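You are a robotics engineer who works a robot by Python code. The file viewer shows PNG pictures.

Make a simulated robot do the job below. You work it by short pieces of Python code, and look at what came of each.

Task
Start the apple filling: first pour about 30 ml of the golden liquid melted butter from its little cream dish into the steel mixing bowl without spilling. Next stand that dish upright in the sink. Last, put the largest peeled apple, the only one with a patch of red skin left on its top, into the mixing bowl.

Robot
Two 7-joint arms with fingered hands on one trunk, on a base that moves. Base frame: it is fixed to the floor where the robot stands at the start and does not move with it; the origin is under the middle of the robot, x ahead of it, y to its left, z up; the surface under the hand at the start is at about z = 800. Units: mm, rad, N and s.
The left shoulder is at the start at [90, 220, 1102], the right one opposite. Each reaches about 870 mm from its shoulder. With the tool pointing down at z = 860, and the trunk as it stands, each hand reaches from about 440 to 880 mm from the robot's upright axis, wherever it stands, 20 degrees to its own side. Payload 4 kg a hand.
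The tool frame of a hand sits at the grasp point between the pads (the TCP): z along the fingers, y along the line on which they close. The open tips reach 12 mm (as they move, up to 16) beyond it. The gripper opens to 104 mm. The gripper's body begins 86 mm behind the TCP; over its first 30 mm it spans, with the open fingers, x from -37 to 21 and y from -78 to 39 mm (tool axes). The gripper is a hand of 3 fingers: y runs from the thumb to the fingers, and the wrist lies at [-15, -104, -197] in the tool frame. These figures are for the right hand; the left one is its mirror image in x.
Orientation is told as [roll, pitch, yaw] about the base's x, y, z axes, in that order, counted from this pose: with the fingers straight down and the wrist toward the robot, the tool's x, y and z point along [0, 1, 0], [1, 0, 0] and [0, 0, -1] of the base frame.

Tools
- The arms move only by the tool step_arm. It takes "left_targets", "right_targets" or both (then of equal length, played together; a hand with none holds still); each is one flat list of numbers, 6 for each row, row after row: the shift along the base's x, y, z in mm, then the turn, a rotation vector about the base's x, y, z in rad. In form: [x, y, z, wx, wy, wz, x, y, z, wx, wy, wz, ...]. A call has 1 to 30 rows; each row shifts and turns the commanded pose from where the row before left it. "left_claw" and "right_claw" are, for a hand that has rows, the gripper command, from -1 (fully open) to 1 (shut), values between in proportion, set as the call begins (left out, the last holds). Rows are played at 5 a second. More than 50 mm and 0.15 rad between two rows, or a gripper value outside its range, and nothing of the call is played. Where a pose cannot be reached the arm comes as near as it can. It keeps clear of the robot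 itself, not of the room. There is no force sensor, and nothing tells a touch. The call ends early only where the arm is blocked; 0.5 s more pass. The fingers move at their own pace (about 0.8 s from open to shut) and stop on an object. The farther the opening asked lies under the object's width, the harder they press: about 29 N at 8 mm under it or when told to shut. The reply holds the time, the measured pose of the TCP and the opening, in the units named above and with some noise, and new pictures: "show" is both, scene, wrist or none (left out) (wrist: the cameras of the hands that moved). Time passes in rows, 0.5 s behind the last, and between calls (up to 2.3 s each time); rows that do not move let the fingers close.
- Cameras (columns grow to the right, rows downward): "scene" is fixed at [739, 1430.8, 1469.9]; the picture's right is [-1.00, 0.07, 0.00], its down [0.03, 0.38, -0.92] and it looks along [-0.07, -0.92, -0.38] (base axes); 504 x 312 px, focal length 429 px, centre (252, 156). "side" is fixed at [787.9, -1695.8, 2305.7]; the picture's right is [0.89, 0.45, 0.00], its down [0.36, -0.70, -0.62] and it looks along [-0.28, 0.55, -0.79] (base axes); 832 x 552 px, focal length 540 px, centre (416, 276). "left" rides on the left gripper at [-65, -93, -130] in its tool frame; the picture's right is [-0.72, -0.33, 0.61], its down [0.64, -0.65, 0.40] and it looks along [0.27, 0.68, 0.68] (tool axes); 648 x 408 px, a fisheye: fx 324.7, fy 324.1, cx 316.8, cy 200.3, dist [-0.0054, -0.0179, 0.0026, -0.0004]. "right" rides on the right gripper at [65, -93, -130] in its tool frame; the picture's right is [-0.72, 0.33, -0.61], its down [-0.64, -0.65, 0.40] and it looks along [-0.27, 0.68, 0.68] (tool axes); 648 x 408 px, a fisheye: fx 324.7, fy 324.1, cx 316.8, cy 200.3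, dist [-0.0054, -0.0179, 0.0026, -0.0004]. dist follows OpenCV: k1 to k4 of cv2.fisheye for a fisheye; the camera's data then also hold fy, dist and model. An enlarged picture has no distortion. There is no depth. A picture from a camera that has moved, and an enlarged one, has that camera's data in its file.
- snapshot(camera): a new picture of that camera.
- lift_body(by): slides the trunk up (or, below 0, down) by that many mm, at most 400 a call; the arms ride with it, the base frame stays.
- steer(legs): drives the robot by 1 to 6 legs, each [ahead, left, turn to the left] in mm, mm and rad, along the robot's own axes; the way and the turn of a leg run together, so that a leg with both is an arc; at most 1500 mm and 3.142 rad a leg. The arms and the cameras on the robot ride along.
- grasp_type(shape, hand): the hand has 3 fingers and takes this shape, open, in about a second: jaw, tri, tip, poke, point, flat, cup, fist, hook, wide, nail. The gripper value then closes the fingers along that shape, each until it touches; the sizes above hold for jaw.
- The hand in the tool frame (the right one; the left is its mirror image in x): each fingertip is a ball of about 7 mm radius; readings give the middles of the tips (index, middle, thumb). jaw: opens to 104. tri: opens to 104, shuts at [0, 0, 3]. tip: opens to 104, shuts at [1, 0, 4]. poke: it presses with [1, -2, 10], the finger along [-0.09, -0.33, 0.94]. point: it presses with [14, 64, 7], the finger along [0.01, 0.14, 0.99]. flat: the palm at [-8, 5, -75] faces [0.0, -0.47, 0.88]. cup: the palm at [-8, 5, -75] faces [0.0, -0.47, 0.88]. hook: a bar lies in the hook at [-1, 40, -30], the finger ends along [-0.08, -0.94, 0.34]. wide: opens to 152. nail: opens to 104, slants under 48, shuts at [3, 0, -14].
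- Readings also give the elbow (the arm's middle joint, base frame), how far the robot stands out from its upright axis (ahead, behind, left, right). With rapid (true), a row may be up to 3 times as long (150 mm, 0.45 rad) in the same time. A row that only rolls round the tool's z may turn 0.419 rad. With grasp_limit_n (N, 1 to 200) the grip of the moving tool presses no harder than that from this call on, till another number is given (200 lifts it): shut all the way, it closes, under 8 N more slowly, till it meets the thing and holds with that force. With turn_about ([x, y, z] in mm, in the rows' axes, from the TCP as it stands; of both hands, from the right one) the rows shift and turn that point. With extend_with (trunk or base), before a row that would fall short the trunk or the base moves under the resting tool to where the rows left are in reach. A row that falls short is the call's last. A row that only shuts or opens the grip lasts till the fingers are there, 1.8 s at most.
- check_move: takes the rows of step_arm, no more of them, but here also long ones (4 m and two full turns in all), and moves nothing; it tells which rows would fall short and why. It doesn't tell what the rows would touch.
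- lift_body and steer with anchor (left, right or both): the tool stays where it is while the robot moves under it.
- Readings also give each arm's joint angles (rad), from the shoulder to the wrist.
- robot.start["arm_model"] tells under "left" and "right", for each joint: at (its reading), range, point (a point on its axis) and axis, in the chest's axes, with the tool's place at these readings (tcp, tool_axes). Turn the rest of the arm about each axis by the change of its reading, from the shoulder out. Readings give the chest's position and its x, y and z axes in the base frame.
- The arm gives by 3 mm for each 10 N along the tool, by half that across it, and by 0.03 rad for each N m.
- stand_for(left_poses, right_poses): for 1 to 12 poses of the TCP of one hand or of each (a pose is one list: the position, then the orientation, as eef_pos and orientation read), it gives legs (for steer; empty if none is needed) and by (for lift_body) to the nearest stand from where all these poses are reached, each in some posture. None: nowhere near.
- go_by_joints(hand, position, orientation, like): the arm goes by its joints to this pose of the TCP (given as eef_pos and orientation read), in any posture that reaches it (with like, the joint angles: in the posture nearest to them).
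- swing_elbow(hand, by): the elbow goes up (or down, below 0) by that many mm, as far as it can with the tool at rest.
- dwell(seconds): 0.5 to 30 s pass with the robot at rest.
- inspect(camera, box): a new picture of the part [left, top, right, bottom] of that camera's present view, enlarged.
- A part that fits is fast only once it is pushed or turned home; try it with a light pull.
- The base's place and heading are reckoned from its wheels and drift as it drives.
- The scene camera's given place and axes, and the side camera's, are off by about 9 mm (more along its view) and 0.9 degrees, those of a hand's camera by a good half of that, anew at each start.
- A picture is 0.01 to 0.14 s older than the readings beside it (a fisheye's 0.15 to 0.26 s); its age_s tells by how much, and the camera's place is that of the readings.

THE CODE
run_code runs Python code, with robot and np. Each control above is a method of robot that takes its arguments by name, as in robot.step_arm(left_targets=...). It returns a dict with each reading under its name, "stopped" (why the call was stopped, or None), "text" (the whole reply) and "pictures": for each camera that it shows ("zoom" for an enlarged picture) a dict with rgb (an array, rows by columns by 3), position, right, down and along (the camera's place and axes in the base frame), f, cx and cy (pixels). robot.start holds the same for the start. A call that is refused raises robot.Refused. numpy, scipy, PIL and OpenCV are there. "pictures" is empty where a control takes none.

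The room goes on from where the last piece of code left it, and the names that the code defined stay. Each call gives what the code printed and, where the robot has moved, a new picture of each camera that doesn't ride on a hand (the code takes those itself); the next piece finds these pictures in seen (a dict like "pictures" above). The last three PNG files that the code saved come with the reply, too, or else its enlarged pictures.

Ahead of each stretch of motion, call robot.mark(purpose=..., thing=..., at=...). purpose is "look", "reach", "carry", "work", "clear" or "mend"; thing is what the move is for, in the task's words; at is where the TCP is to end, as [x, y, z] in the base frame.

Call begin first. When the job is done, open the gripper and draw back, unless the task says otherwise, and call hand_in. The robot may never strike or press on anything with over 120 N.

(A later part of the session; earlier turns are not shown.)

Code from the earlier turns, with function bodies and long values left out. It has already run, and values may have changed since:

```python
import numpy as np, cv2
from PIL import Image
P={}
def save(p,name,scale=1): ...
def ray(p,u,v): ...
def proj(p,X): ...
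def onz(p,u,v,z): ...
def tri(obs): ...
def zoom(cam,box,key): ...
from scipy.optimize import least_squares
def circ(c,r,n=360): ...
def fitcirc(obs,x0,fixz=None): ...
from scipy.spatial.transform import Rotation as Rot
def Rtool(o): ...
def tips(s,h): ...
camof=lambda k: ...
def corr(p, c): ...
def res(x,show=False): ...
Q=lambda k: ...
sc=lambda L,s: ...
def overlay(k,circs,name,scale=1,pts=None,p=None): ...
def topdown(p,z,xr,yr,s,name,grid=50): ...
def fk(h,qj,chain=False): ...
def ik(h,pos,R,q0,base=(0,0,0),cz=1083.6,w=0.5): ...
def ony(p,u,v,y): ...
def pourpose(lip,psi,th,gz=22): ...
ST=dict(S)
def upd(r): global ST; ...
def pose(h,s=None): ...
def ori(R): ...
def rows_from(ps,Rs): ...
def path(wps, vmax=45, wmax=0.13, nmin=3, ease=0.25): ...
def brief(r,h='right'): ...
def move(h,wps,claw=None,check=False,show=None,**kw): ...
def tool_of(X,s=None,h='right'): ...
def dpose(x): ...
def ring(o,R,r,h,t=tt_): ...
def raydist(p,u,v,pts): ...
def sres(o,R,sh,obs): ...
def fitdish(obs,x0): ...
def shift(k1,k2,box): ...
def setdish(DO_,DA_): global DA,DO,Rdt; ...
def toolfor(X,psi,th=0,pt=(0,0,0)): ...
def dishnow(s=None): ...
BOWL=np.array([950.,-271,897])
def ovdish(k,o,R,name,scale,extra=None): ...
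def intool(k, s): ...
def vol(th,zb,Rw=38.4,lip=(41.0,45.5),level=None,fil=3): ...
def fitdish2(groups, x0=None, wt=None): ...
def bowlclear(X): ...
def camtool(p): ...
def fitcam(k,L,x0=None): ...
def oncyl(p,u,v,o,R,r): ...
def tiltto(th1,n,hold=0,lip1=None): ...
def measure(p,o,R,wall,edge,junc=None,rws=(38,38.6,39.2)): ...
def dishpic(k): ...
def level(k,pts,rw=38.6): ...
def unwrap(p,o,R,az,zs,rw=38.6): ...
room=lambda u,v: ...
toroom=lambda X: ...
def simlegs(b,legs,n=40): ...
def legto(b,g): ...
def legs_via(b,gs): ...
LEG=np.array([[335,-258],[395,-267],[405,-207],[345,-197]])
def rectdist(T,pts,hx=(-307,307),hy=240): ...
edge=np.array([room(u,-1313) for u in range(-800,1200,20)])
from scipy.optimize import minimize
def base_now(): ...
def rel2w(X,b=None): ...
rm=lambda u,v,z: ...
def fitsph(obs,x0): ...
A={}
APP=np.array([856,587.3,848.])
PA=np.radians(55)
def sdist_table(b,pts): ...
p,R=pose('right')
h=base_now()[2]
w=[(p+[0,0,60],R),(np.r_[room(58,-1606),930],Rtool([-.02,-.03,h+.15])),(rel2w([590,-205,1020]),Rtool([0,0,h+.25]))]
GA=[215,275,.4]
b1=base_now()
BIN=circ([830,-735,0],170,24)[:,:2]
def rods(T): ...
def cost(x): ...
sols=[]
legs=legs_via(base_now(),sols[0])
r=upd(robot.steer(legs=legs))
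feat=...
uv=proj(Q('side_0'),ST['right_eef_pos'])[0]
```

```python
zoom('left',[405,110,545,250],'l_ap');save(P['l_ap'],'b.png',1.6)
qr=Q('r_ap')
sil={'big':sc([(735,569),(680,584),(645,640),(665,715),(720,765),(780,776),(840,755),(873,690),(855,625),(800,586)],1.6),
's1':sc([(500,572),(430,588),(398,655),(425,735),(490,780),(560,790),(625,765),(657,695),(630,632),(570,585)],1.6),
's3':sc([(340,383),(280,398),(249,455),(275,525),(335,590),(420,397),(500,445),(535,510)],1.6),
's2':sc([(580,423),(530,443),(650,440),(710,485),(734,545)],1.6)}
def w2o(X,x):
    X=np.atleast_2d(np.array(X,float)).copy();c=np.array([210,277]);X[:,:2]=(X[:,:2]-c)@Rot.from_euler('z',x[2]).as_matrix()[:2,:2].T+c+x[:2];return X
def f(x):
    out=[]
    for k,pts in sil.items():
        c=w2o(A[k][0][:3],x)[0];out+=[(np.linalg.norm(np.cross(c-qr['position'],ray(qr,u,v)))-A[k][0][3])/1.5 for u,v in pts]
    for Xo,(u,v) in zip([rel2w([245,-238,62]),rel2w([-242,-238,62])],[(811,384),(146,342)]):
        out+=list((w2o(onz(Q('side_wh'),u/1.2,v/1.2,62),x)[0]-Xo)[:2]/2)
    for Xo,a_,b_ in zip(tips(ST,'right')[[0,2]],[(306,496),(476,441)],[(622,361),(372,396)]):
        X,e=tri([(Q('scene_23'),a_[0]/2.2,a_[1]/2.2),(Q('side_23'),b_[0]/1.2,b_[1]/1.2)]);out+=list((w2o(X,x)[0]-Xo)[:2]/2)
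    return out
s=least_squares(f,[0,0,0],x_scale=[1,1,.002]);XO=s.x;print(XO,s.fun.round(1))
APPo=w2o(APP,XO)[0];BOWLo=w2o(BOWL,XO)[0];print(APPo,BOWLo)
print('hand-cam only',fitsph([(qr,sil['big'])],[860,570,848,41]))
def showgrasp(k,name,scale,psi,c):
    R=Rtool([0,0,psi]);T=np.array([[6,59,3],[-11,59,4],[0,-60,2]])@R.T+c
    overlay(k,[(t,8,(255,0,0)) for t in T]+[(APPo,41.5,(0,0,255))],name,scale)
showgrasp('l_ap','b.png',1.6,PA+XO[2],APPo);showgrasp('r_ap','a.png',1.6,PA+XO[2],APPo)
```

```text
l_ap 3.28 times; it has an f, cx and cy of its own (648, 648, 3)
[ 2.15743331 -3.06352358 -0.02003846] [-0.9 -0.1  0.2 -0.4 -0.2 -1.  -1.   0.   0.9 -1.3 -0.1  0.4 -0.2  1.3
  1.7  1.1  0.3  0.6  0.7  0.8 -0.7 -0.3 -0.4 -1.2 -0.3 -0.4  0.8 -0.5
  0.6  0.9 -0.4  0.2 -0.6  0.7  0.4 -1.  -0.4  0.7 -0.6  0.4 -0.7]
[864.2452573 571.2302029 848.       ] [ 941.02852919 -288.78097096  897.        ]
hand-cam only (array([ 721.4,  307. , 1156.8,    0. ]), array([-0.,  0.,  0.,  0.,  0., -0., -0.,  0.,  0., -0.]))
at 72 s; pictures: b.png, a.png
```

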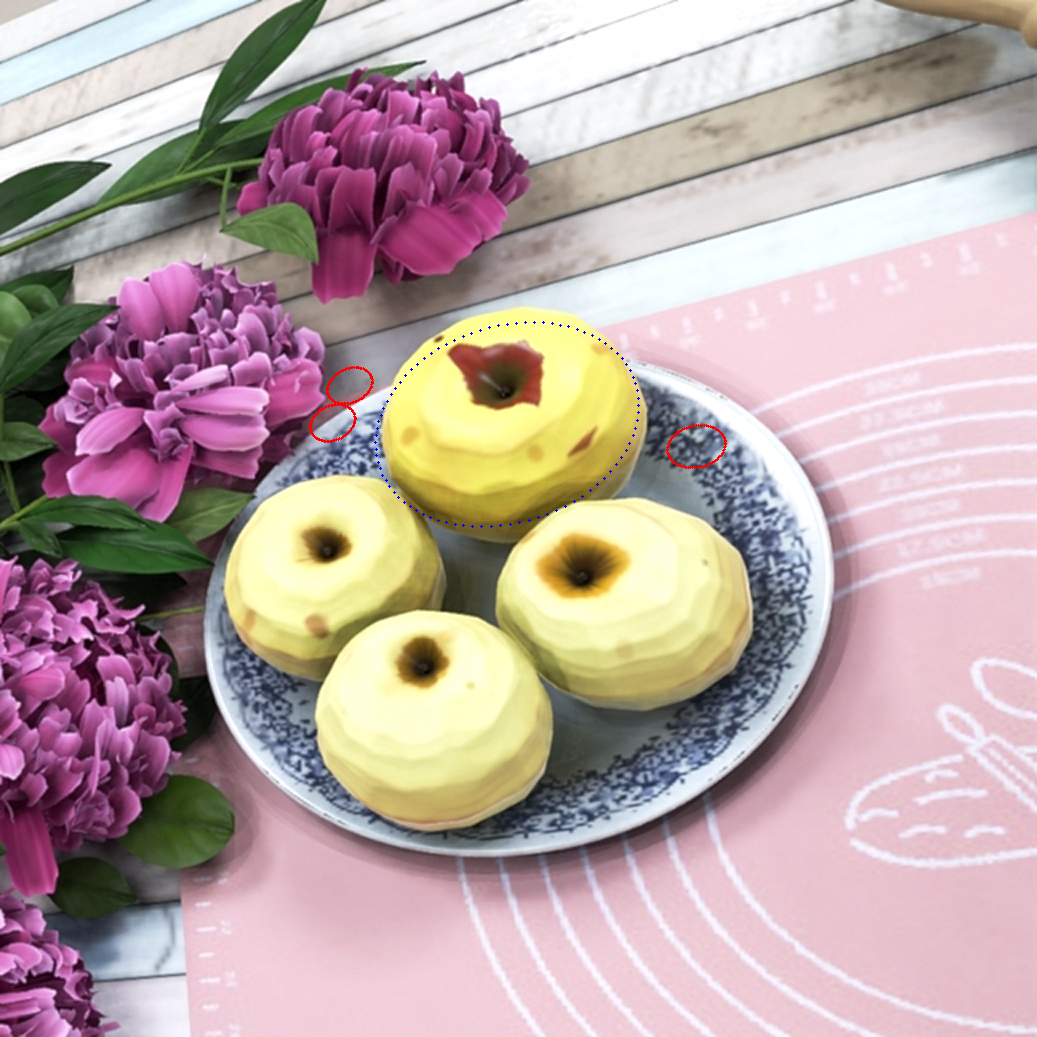

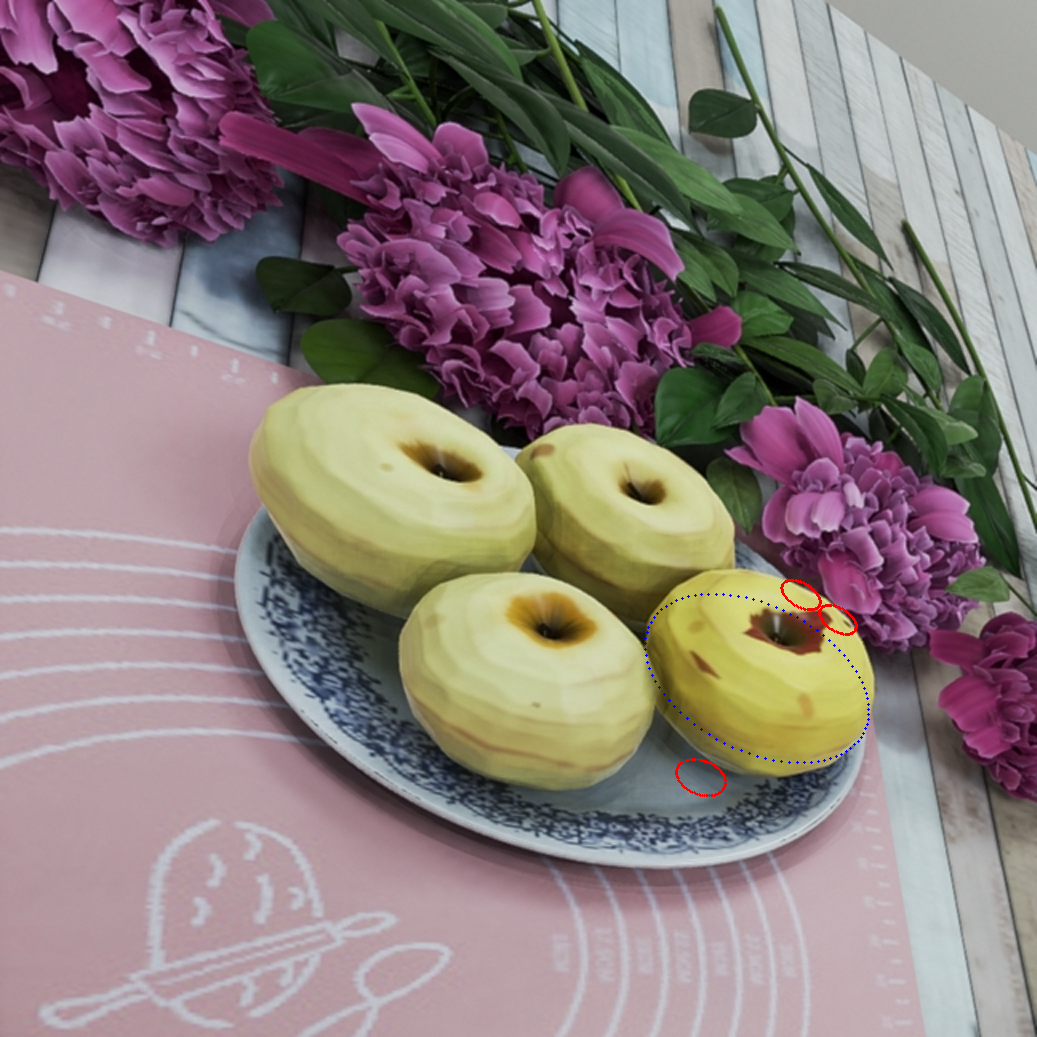

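```python
ql=Q('l_ap')
sil_l=sc([(520,308),(440,330),(395,385),(382,440),(410,500),(490,541),(590,328),(635,370),(648,420),(625,485)],1.6)
c,e=fitsph([(qr,sil['big']),(ql,sil_l)],[864,571,848,41]);print(c,e)
print('spot',tri([(ql,438/1.6,340/1.6),(qr,847/1.6,622/1.6)]),w2o([884.2,598.1,874.9],XO))
PET=[]
for a_,b_ in [((322,385),(866,612)),((290,365),(868,575)),((265,405),(830,531)),((262,440),(800,535)),((160,520),(725,452)),((320,345),(890,640)),((335,300),(931,640))]:
    X,e=tri([(ql,a_[0]/1.6,a_[1]/1.6),(qr,b_[0]/1.6,b_[1]/1.6)]);d=X-APPo;PET.append(X);print(X,e,'r',np.hypot(*d[:2]).round(),'dir',np.degrees(np.arctan2(d[1],d[0])).round())
```

```text
[862.  569.2 849.9  40.5] [-0.7 -0.2 -0.4 -1.3 -0.6 -1.3 -0.4  1.6  2.9 -0.7 -0.7 -0.1 -1.4 -0.2
  0.1  1.8 -1.2  0.1  1.   1.9]
spot (array([890.1, 578.8, 876.6]), array([1.7, 1.7])) [[892.65599663 581.46298799 874.9       ]]
[921.8 622.1 838.8] [4.1 4.1] r 77.0 dir 41.0
[921.1 628.3 856.8] [1.9 1.9] r 81.0 dir 45.0
[903.8 640.6 864.8] [3.2 3.2] r 80.0 dir 60.0
[896.2 647.1 853.8] [2.6 2.6] r 82.0 dir 67.0
[879.1 691.8 851.2] [0.8 0.8] r 121.0 dir 83.0
[940.1 617.7 830.8] [0.9 0.9] r 89.0 dir 31.0
[949.6 606.1 845.4] [1.6 1.6] r 92.0 dir 22.0
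at 72 s; pictures: none, as the robot has not moved
```

```python
APPo=np.array([863.3,570.3,848.5]);Ra=Rtool([0,-.12,np.radians(54)])
GAp=APPo-Ra@np.array([-1.5,-.5,0]);preA=GAp-85*Ra[:,2]
robot.mark(purpose='reach',thing='largest peeled apple with the patch of red skin',at=[float(round(x)) for x in GAp])
w=[(GAp-135*Ra[:,2]+[-3,-45,0],Rtool([0,-.1,.88])),(preA,Ra)]
move('right',w+[(GAp,Ra)],check=True)
Rb=Rtool([0,-.12,-.55]);GB=np.r_[BOWLo[:2],846]
move('right',w+[(GAp,Ra),(preA+[0,0,40],Ra),(np.array([830,150,990]),Rtool([0,-.12,.2])),(GB+[-20,15,140],Rb),(GB,Rb)],check=True,vmax=150,wmax=.4)
r=move('right',w,ease=.3)
zoom('right',[170,190,370,390],'r_24');overlay('r_24',[(APPo,41.5,(0,0,255))],'a.png',1.5,pts=np.r_[tips(ST,'right'),[APPo]])
zoom('scene',[125,180,245,308],'scene_24');save(P['scene_24'],'b.png',2.2)
```

```text
11 every row is in reach
right fingertips at the last pose, as now bent (base frame): [[892.0, 622.0, 852.0], [907.0, 613.0, 851.0], [828.0, 524.0, 839.0]]
14 every row is in reach
right fingertips at the last pose, as now bent (base frame): [[994.0, -313.0, 849.0], [986.0, -329.0, 848.0], [891.0, -257.0, 836.0]]
t 75.2 right [857.5, 563.1, 933.0] [-0.001, -0.125, 0.938] gap 101.0 q [1.105, 0.482, -0.958, 1.286, 0.852, -0.929, 0.431] elbow [672.7, 149.9, 1104.9] base [210.4, 277.4, 0.383] chest [212.9, 279.8, 1205.8]
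r_24 2.61 times; it has an f, cx and cy of its own (648, 648, 3)
scene_24 2.44 times; it has an f, cx and cy of its own (312, 504, 3)
at 75 s; pictures: scene, side, a.png, b.png
```

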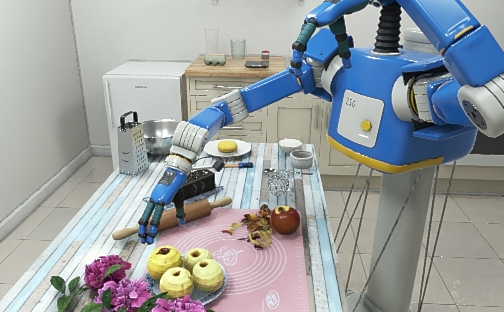

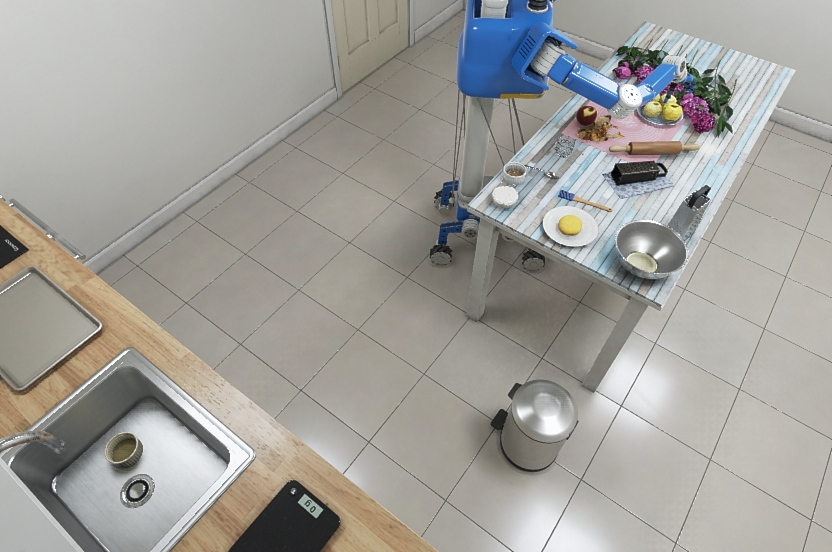

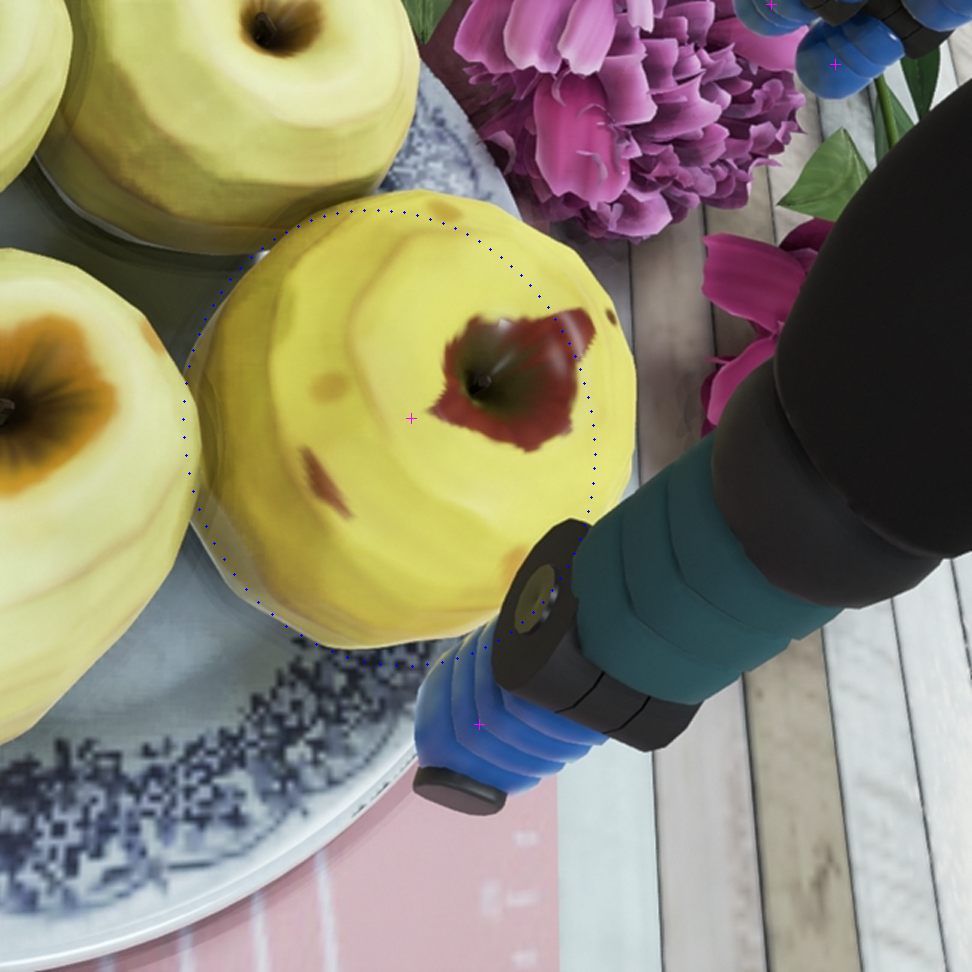

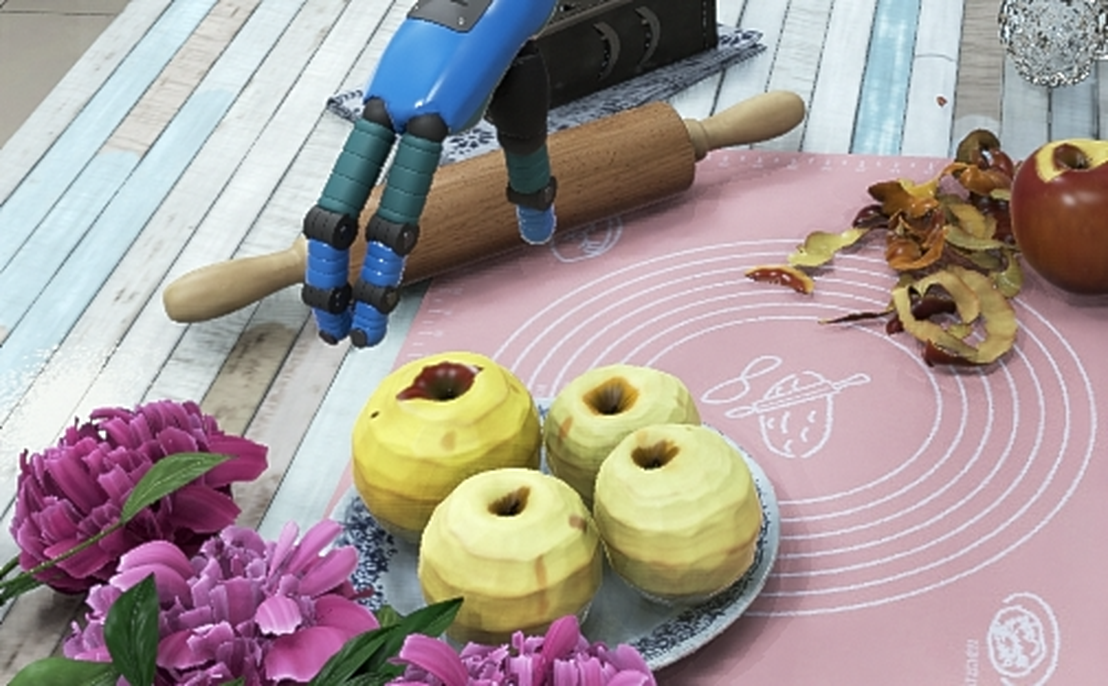

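```python
q24=Q('r_24')
s24=sc([(420,190),(330,208),(255,262),(190,365),(195,520),(245,595),(345,648),(450,637),(500,208),(570,250),(620,320),(637,400),(628,485)],1.5)
c,e=fitsph([(q24,s24),(qr,sil['big']),(ql,sil_l)],[864,571,848,41]);print(c,e)
sF=least_squares(lambda x:[np.linalg.norm(np.cross(np.r_[x[:2],848.5]-q24['position'],ray(q24,u,v)))-x[2] for u,v in s24],[863,570,41]);print(sF.x.round(1),sF.fun.round(1))
print(camtool(P['r_24'])[0].round(1),ST['right_eef_pos'])
APPo=np.r_[(sF.x[:2]+c[:2])/2,848.5];print(APPo)
assert np.linalg.norm(APPo-[863.3,570.3,848.5])<7
GAp=APPo-Ra@np.array([-1.5,-.5,0])
r=move('right',[(GAp-45*Ra[:,2],Ra),(GAp,Ra)],vmax=24)
r=upd(robot.step_arm(right_targets=[0]*6,right_claw=1,grasp_limit_n=18));brief(r);print(r['right_fingertips'])
zoom('right',[190,130,400,385],'r_25');save(P['r_25'],'a.png',1.4)
zoom('scene',[130,215,235,308],'scene_25');save(P['scene_25'],'b.png',2.2)
zoom('left',[430,110,560,230],'l_25');save(P['l_25'],'c.png',1.4)
```

```text
[862.7 570.  850.1  40.4] [ 0.9  0.8 -0.2 -0.6 -1.4 -1.6 -1.6 -2.7  0.4  0.8  0.9  0.5  0.8 -1.1
 -0.2  0.2 -0.3  0.4 -0.5 -0.1  1.3  2.3 -1.4 -0.8 -0.8 -2.3 -1.  -0.3
  2.2 -0.7  1.   2.2  3. ]
[864.8 571.8  40.5] [ 0.1  0.3 -0.2  0.2  0.1  0.2  0.2 -1.2 -0.7 -0.3  0.1  0.2  0.9]
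[857.7 566.3 934.2] [857.5, 563.1, 933.0]
[863.75314899 570.89748289 848.5       ]
t 76.9 right [861.7, 571.7, 847.4] [0.0, -0.117, 0.945] gap 101.0 q [1.031, 0.37, -0.997, 1.08, 0.81, -0.763, 0.354] elbow [653.8, 169.8, 1069.7] base [210.4, 277.4, 0.383] chest [212.8, 279.8, 1205.9]
t 78.2 right [861.2, 571.7, 847.9] [0.0, -0.117, 0.945] gap 76.2 q [1.031, 0.37, -0.997, 1.082, 0.81, -0.763, 0.356] elbow [653.8, 169.8, 1069.7] base [210.4, 277.4, 0.383] chest [212.7, 280.0, 1205.8]
[[7.1, 45.0, 4.0], [-10.8, 44.7, 4.5], [1.1, -46.3, 3.2]]
r_25 2.17 times; it has an f, cx and cy of its own (648, 648, 3)
scene_25 3.35 times; it has an f, cx and cy of its own (312, 504, 3)
l_25 3.25 times; it has an f, cx and cy of its own (648, 648, 3)
at 79 s; pictures: scene, side, a.png, b.png, c.png
```

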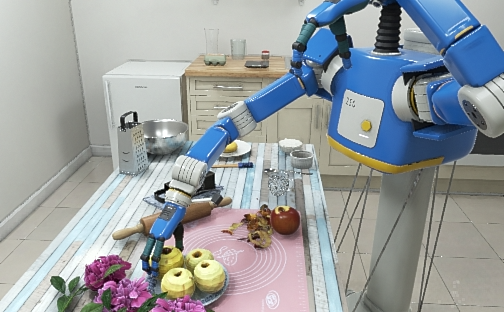

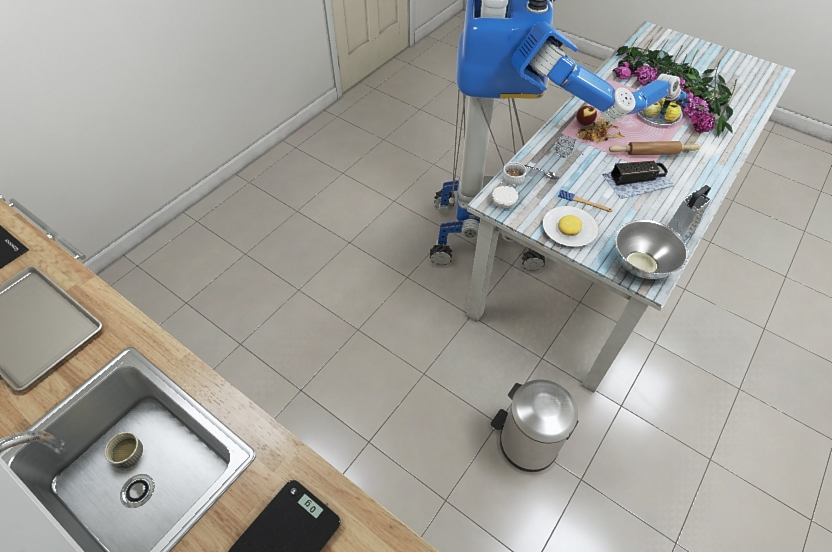

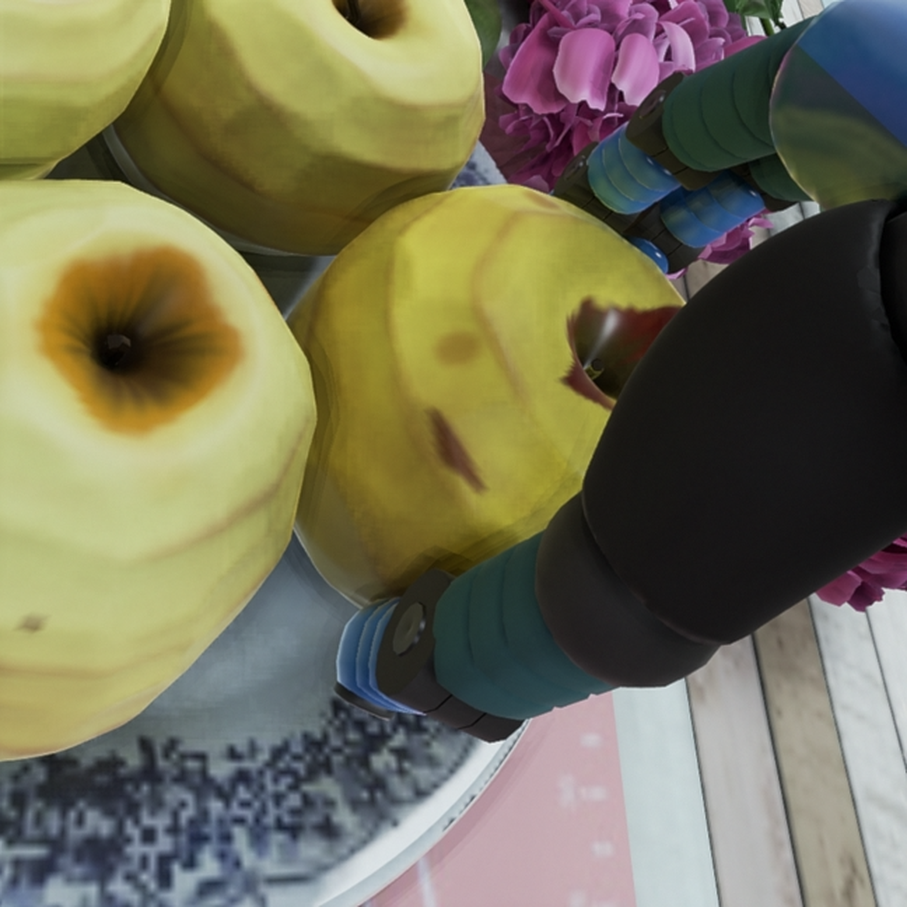

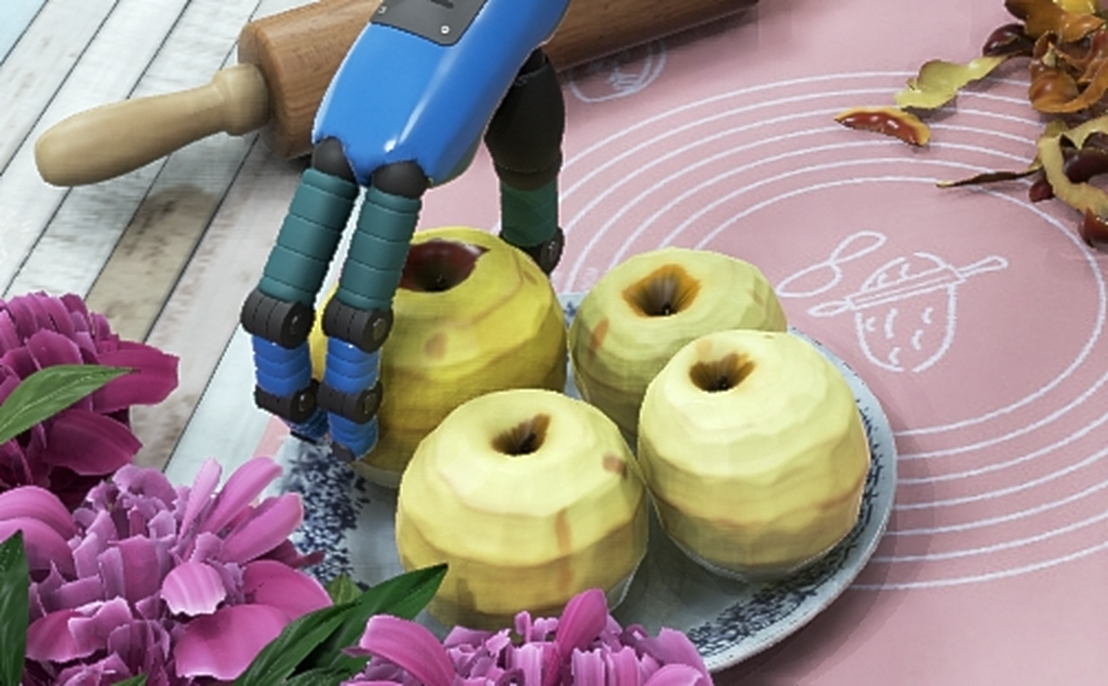

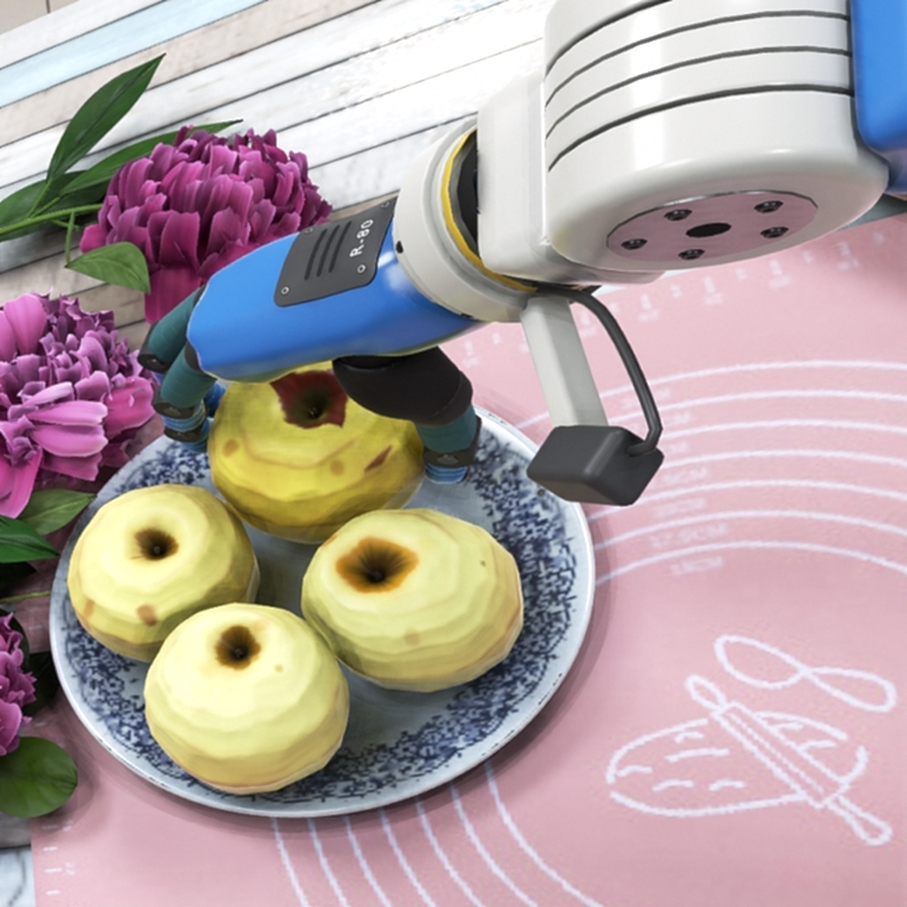

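```python
robot.mark(purpose='carry',thing='largest peeled apple into the steel mixing bowl',at=[941,-289,840])
p,R=pose('right')
r=move('right',[(p+[3,-3,30],Ra),(p+[-2,-25,105],Rtool([0,-.12,.9]))],vmax=24,ease=.35);print(r['right_fingertips'])
zoom('right',[190,130,400,385],'r_26');print(shift('r_25','r_26',[280,190,420,370]))
Image.fromarray(np.concatenate([P['r_25']['rgb'],P['r_26']['rgb']],1).astype(np.uint8)).save('a.png')
zoom('scene',[120,180,240,308],'scene_26');save(P['scene_26'],'b.png',2.4)
```

```text
t 80.7 right [860.8, 547.1, 952.7] [-0.004, -0.119, 0.905] gap 75.8 q [1.108, 0.529, -0.932, 1.353, 0.846, -0.99, 0.473] elbow [679.6, 137.6, 1111.3] base [210.4, 277.4, 0.383] chest [213.4, 279.9, 1205.4]
[[6.7, 45.4, 4.7], [-10.8, 44.7, 4.5], [1.2, -44.5, 3.3]]
r_26 2.17 times; it has an f, cx and cy of its own (648, 648, 3)
(-1, 0, 0.95)
scene_26 2.44 times; it has an f, cx and cy of its own (312, 504, 3)
at 81 s; pictures: scene, side, a.png, b.png
```

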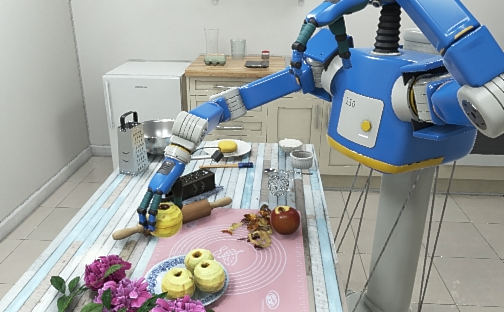

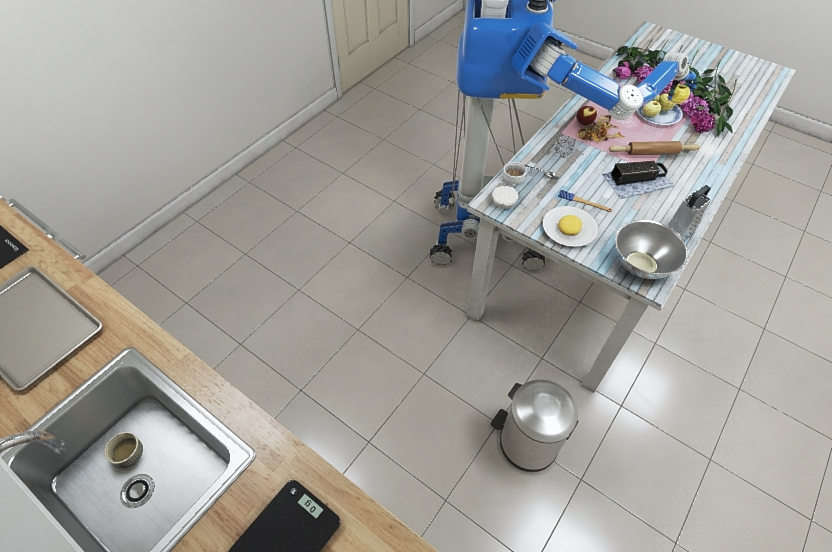

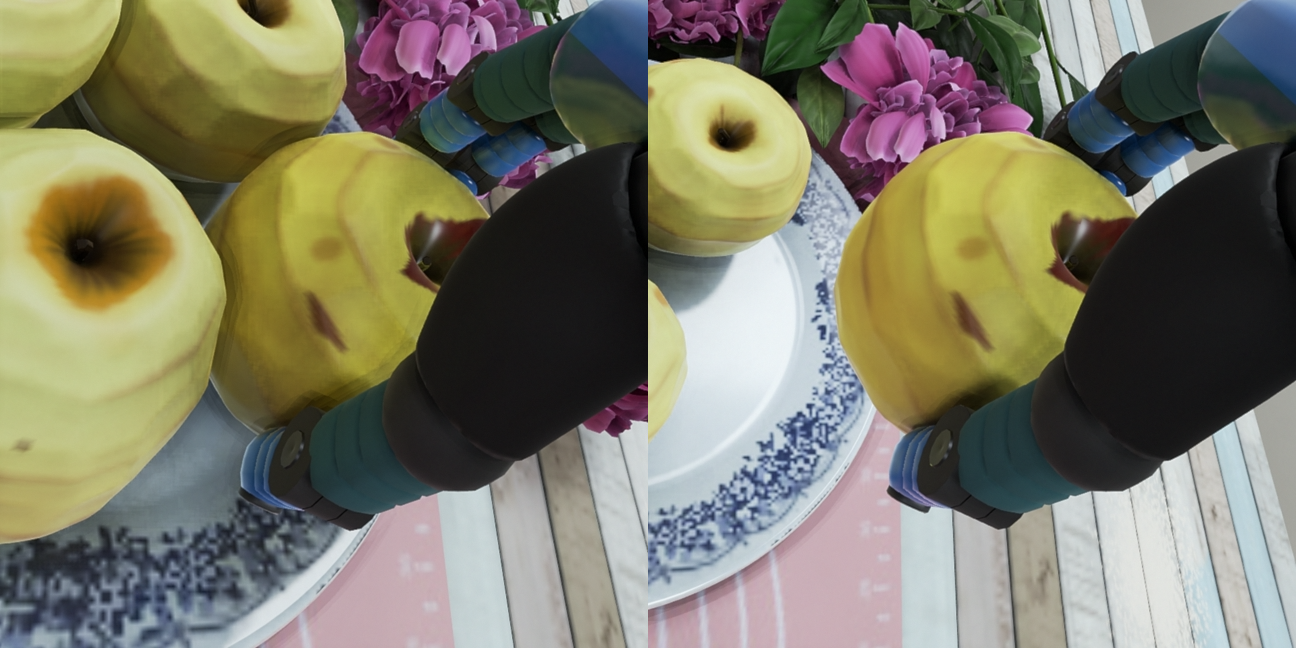

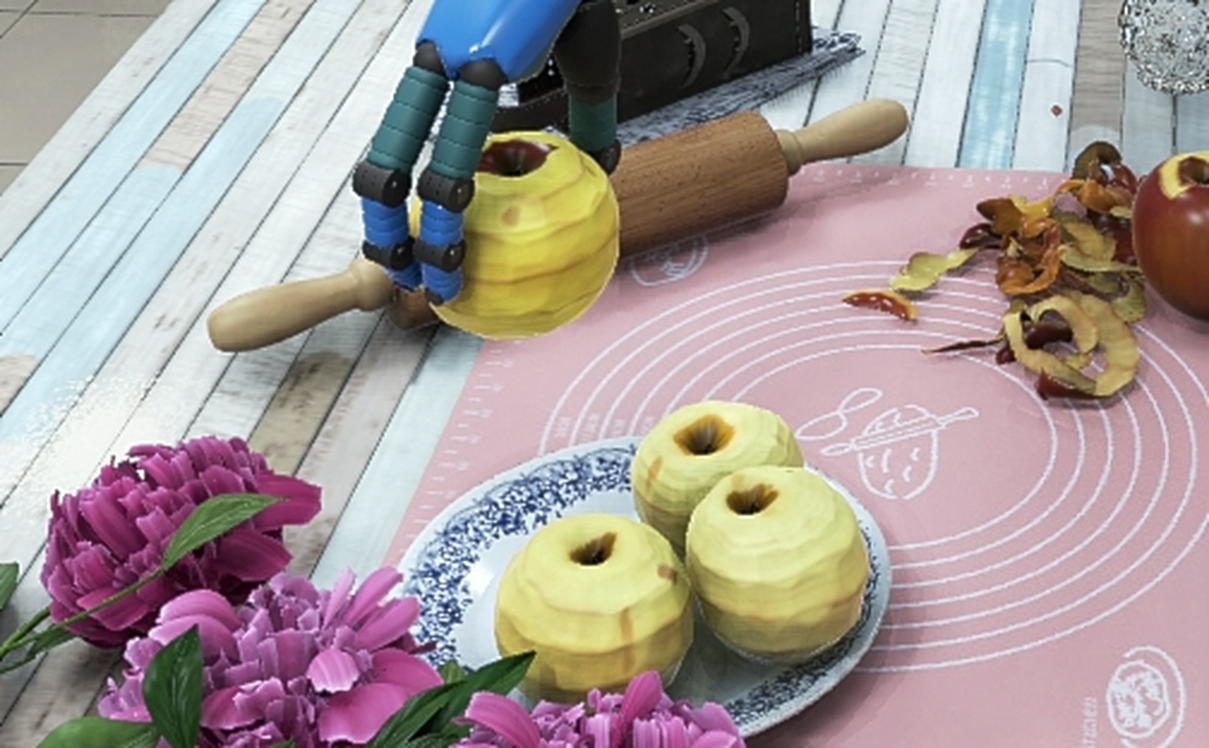

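```python
Rb=Rtool([0,-.12,-.55]);GB=np.r_[BOWLo[:2],840]
w=[(np.array([835,330,985]),Rtool([0,-.12,.5])),(np.array([820,60,990]),Rtool([0,-.12,0])),(np.array([865,-190,980]),Rtool([0,-.12,-.42])),(GB+[-6,3,110],Rb)]
ps,Rs=path([pose('right')]+w,vmax=45,ease=.22);print(len(ps)-1)
GR=np.array([[1014,-35],[977,-119],[1040,-150],[1080,-65]])
GRe=np.concatenate([np.linspace(GR[i],GR[(i+1)%4],10) for i in range(4)])
hp=np.array([[0,74,-30],[-28,74,-30],[24,70,-30],[42,0,0],[0,-68,0],[90,-97,-129],[65,-70,-129]])
print('grater clearance',min(np.linalg.norm((p+hp@R.T)[:,None,:2]-GRe[None],axis=2).min() for p,R in zip(ps,Rs)).round())
move('right',w+[(GB,Rb)],check=True,vmax=150,wmax=.4)
r=move('right',w,vmax=45,ease=.22);print(r['right_fingertips'])
zoom('right',[190,130,400,385],'r_27');print(shift('r_26','r_27',[280,190,420,370]))
P['r_27f']=robot.snapshot(camera='right')['pictures']['right'];overlay('r_27f',[(BOWLo,120.5,(255,0,0)),(np.r_[BOWLo[:2],802],51,(255,0,0))],'a.png',2)
zoom('scene',[130,85,200,160],'scene_27');save(P['scene_27'],'b.png',2.4)
zoom('side',[610,195,700,285],'side_27');save(P['side_27'],'c.png',1.3)
```

```text
25
grater clearance 61.0
9 every row is in reach
right fingertips at the last pose, as now bent (base frame): [[982.0, -307.0, 842.0], [973.0, -322.0, 841.0], [903.0, -264.0, 832.0]]
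t 86.7 right [934.2, -286.7, 949.3] [0.007, -0.119, -0.551] gap 75.6 q [0.15, 1.714, -0.607, 1.196, 1.272, -0.588, 0.908] elbow [511.1, -182.9, 1239.4] base [210.4, 277.4, 0.383] chest [213.5, 276.6, 1208.4]
[[4.3, 43.7, 4.4], [-10.8, 43.8, 3.6], [1.8, -44.8, 3.2]]
r_27 2.17 times; it has an f, cx and cy of its own (648, 648, 3)
(2, -1, 0.94)
scene_27 4.16 times; it has an f, cx and cy of its own (312, 504, 3)
side_27 6.13 times; it has an f, cx and cy of its own (552, 832, 3)
at 87 s; pictures: scene, side, a.png, b.png, c.png
```

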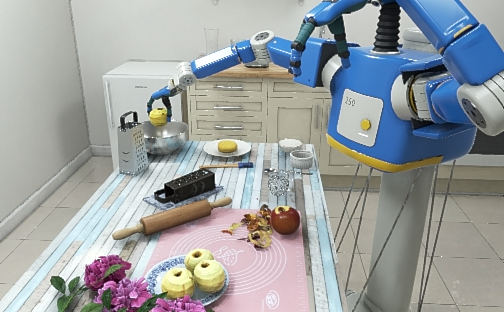

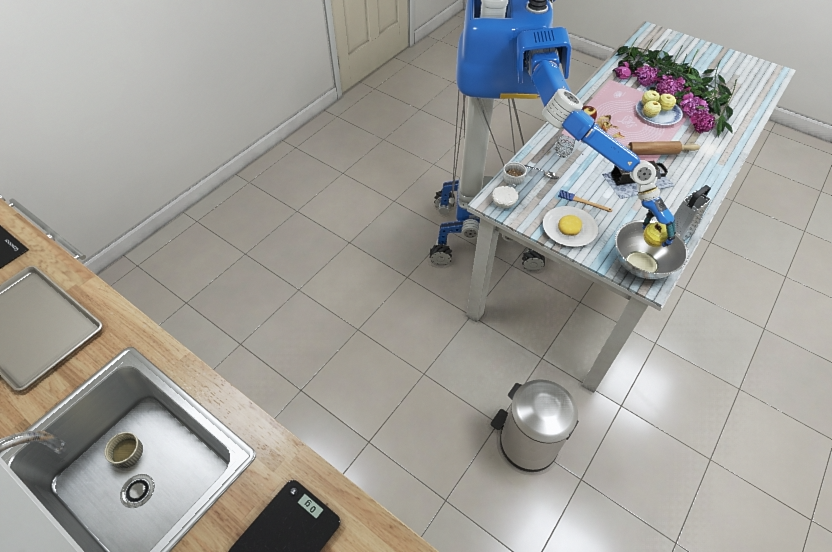

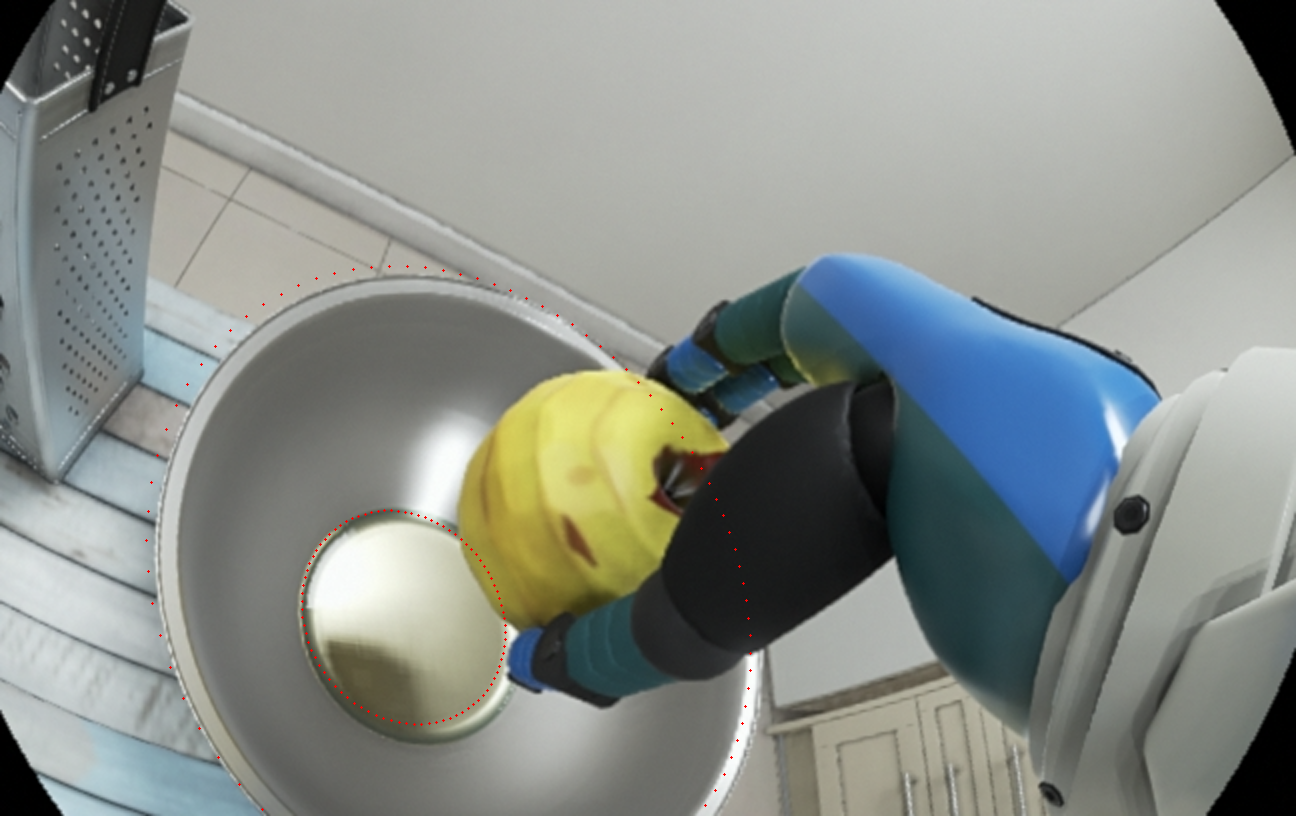

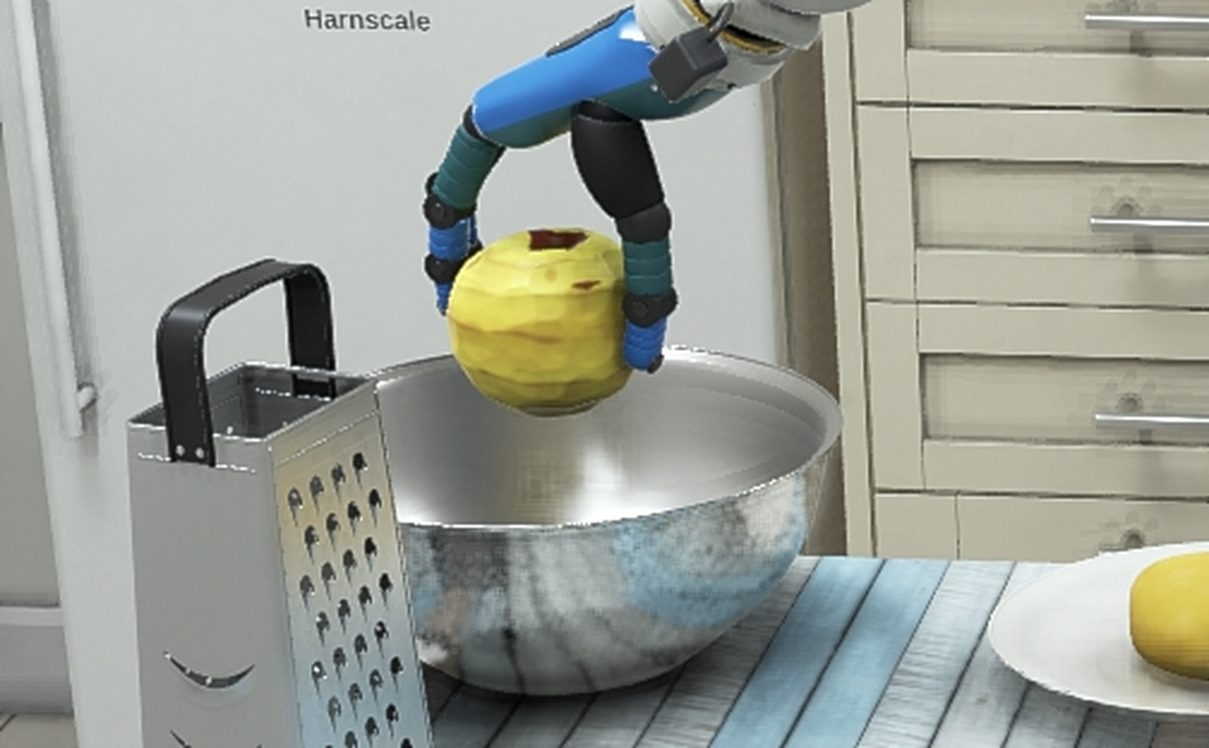

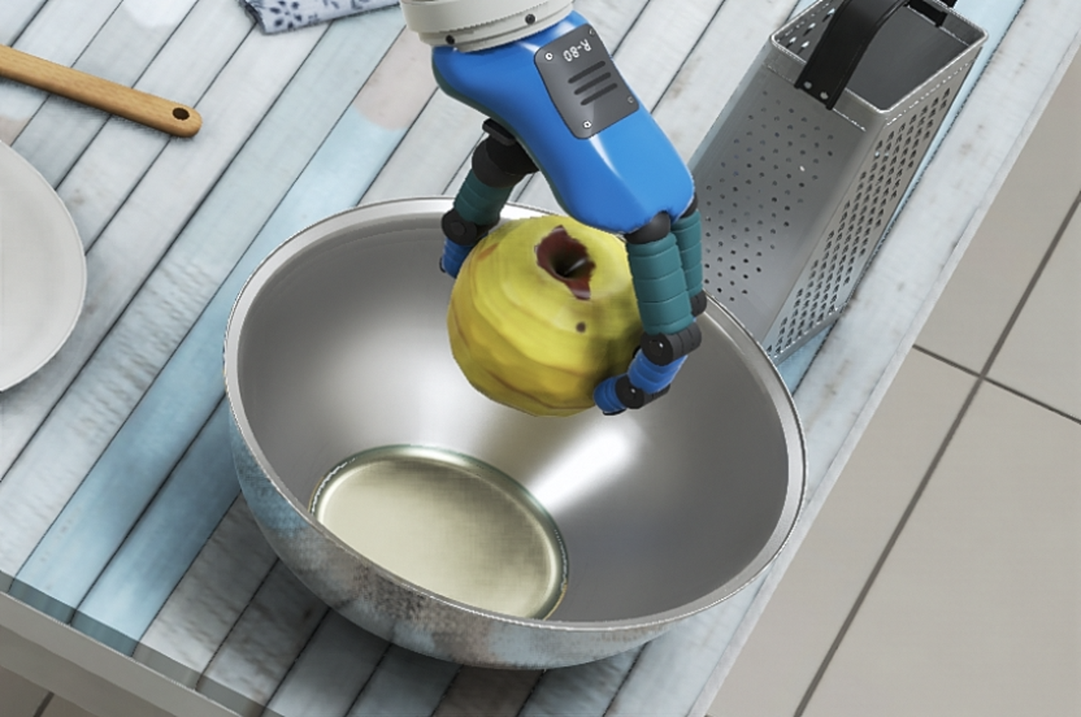

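```python
bw=fitcirc([(Q('r_27f'),sc([(410,275),(300,297),(220,365),(172,460),(156,565),(180,690),(240,790),(520,297),(600,343),(763,670),(745,770)],2))],[941,-289,897,120],fixz=897);print(bw)
sa=sc([(555,229),(480,252),(448,320),(465,372),(510,407),(560,416),(610,397),(610,238)],2.4);sb=sc([(540,216),(470,255),(447,325),(475,390),(545,415),(600,402)],1.3)
c,e=fitsph([(Q('scene_27'),sa),(Q('side_27'),sb)],[945,-270,950,41]);print(c,e,w2o(c[:3],XO),ST['right_eef_pos'])
print('underside',ony(Q('scene_27'),560/2.4,416/2.4,c[1]+12).round(1),'top',ony(Q('scene_27'),555/2.4,229/2.4,c[1]-14).round(1))
```

```text
(array([ 936.4, -294.6,  897. ,  122.9]), array([-0.6,  0.4, -0.6, -0.8,  0.1,  0.8,  0.3,  0.3,  0.7, -0.6, -0. ]))
[ 945.7 -264.1  947.8   40.3] [-3.  -0.7  1.2  0.7 -0.8 -1.1 -1.6  1.   1.7  0.7 -0.2  1.5  0.6  0. ] [[ 936.86764857 -281.79619663  947.8       ]] [934.2, -286.7, 949.3]
underside [ 944.2 -252.1  910.6] top [ 943.4 -278.1  982.6]
at 87 s; pictures: none, as the robot has not moved
```

```python
GB=np.array([937.5,-294,841.])
ps,Rs=path([pose('right'),(GB+[0,0,60],Rb),(GB+[0,0,9],Rb)],vmax=24,ease=.3)
rows=rows_from(ps,Rs)+[0,0,-4,0,0,0, 0,0,-3,0,0,0, 0,0,-2,0,0,0]
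r=upd(robot.step_arm(right_targets=rows));brief(r);print(r['right_fingertips'],camtool(robot.snapshot(camera='right')['pictures']['right'])[0].round(1))
zoom('right',[190,130,400,385],'r_28');print(shift('r_27','r_28',[280,190,420,370]))
Image.fromarray(np.concatenate([P['r_27']['rgb'],P['r_28']['rgb']],1).astype(np.uint8)).save('a.png')
zoom('side',[610,215,690,285],'side_28');save(P['side_28'],'c.png',1.3)
```

```text
t 88.6 right [937.0, -293.6, 843.8] [-0.002, -0.122, -0.551] gap 75.7 q [0.211, 1.445, -0.649, 0.983, 1.082, -0.501, 0.897] elbow [531.2, -169.0, 1159.9] base [210.4, 277.4, 0.383] chest [213.6, 276.6, 1208.4]
[[6.5, 44.7, 3.9], [-10.5, 45.0, 4.0], [-0.8, -44.9, 2.4]] [ 937.5 -295.2  845.1]
r_28 2.17 times; it has an f, cx and cy of its own (648, 648, 3)
(4, 3, 0.98)
side_28 7.89 times; it has an f, cx and cy of its own (552, 832, 3)
at 89 s; pictures: scene, side, a.png, c.png
```

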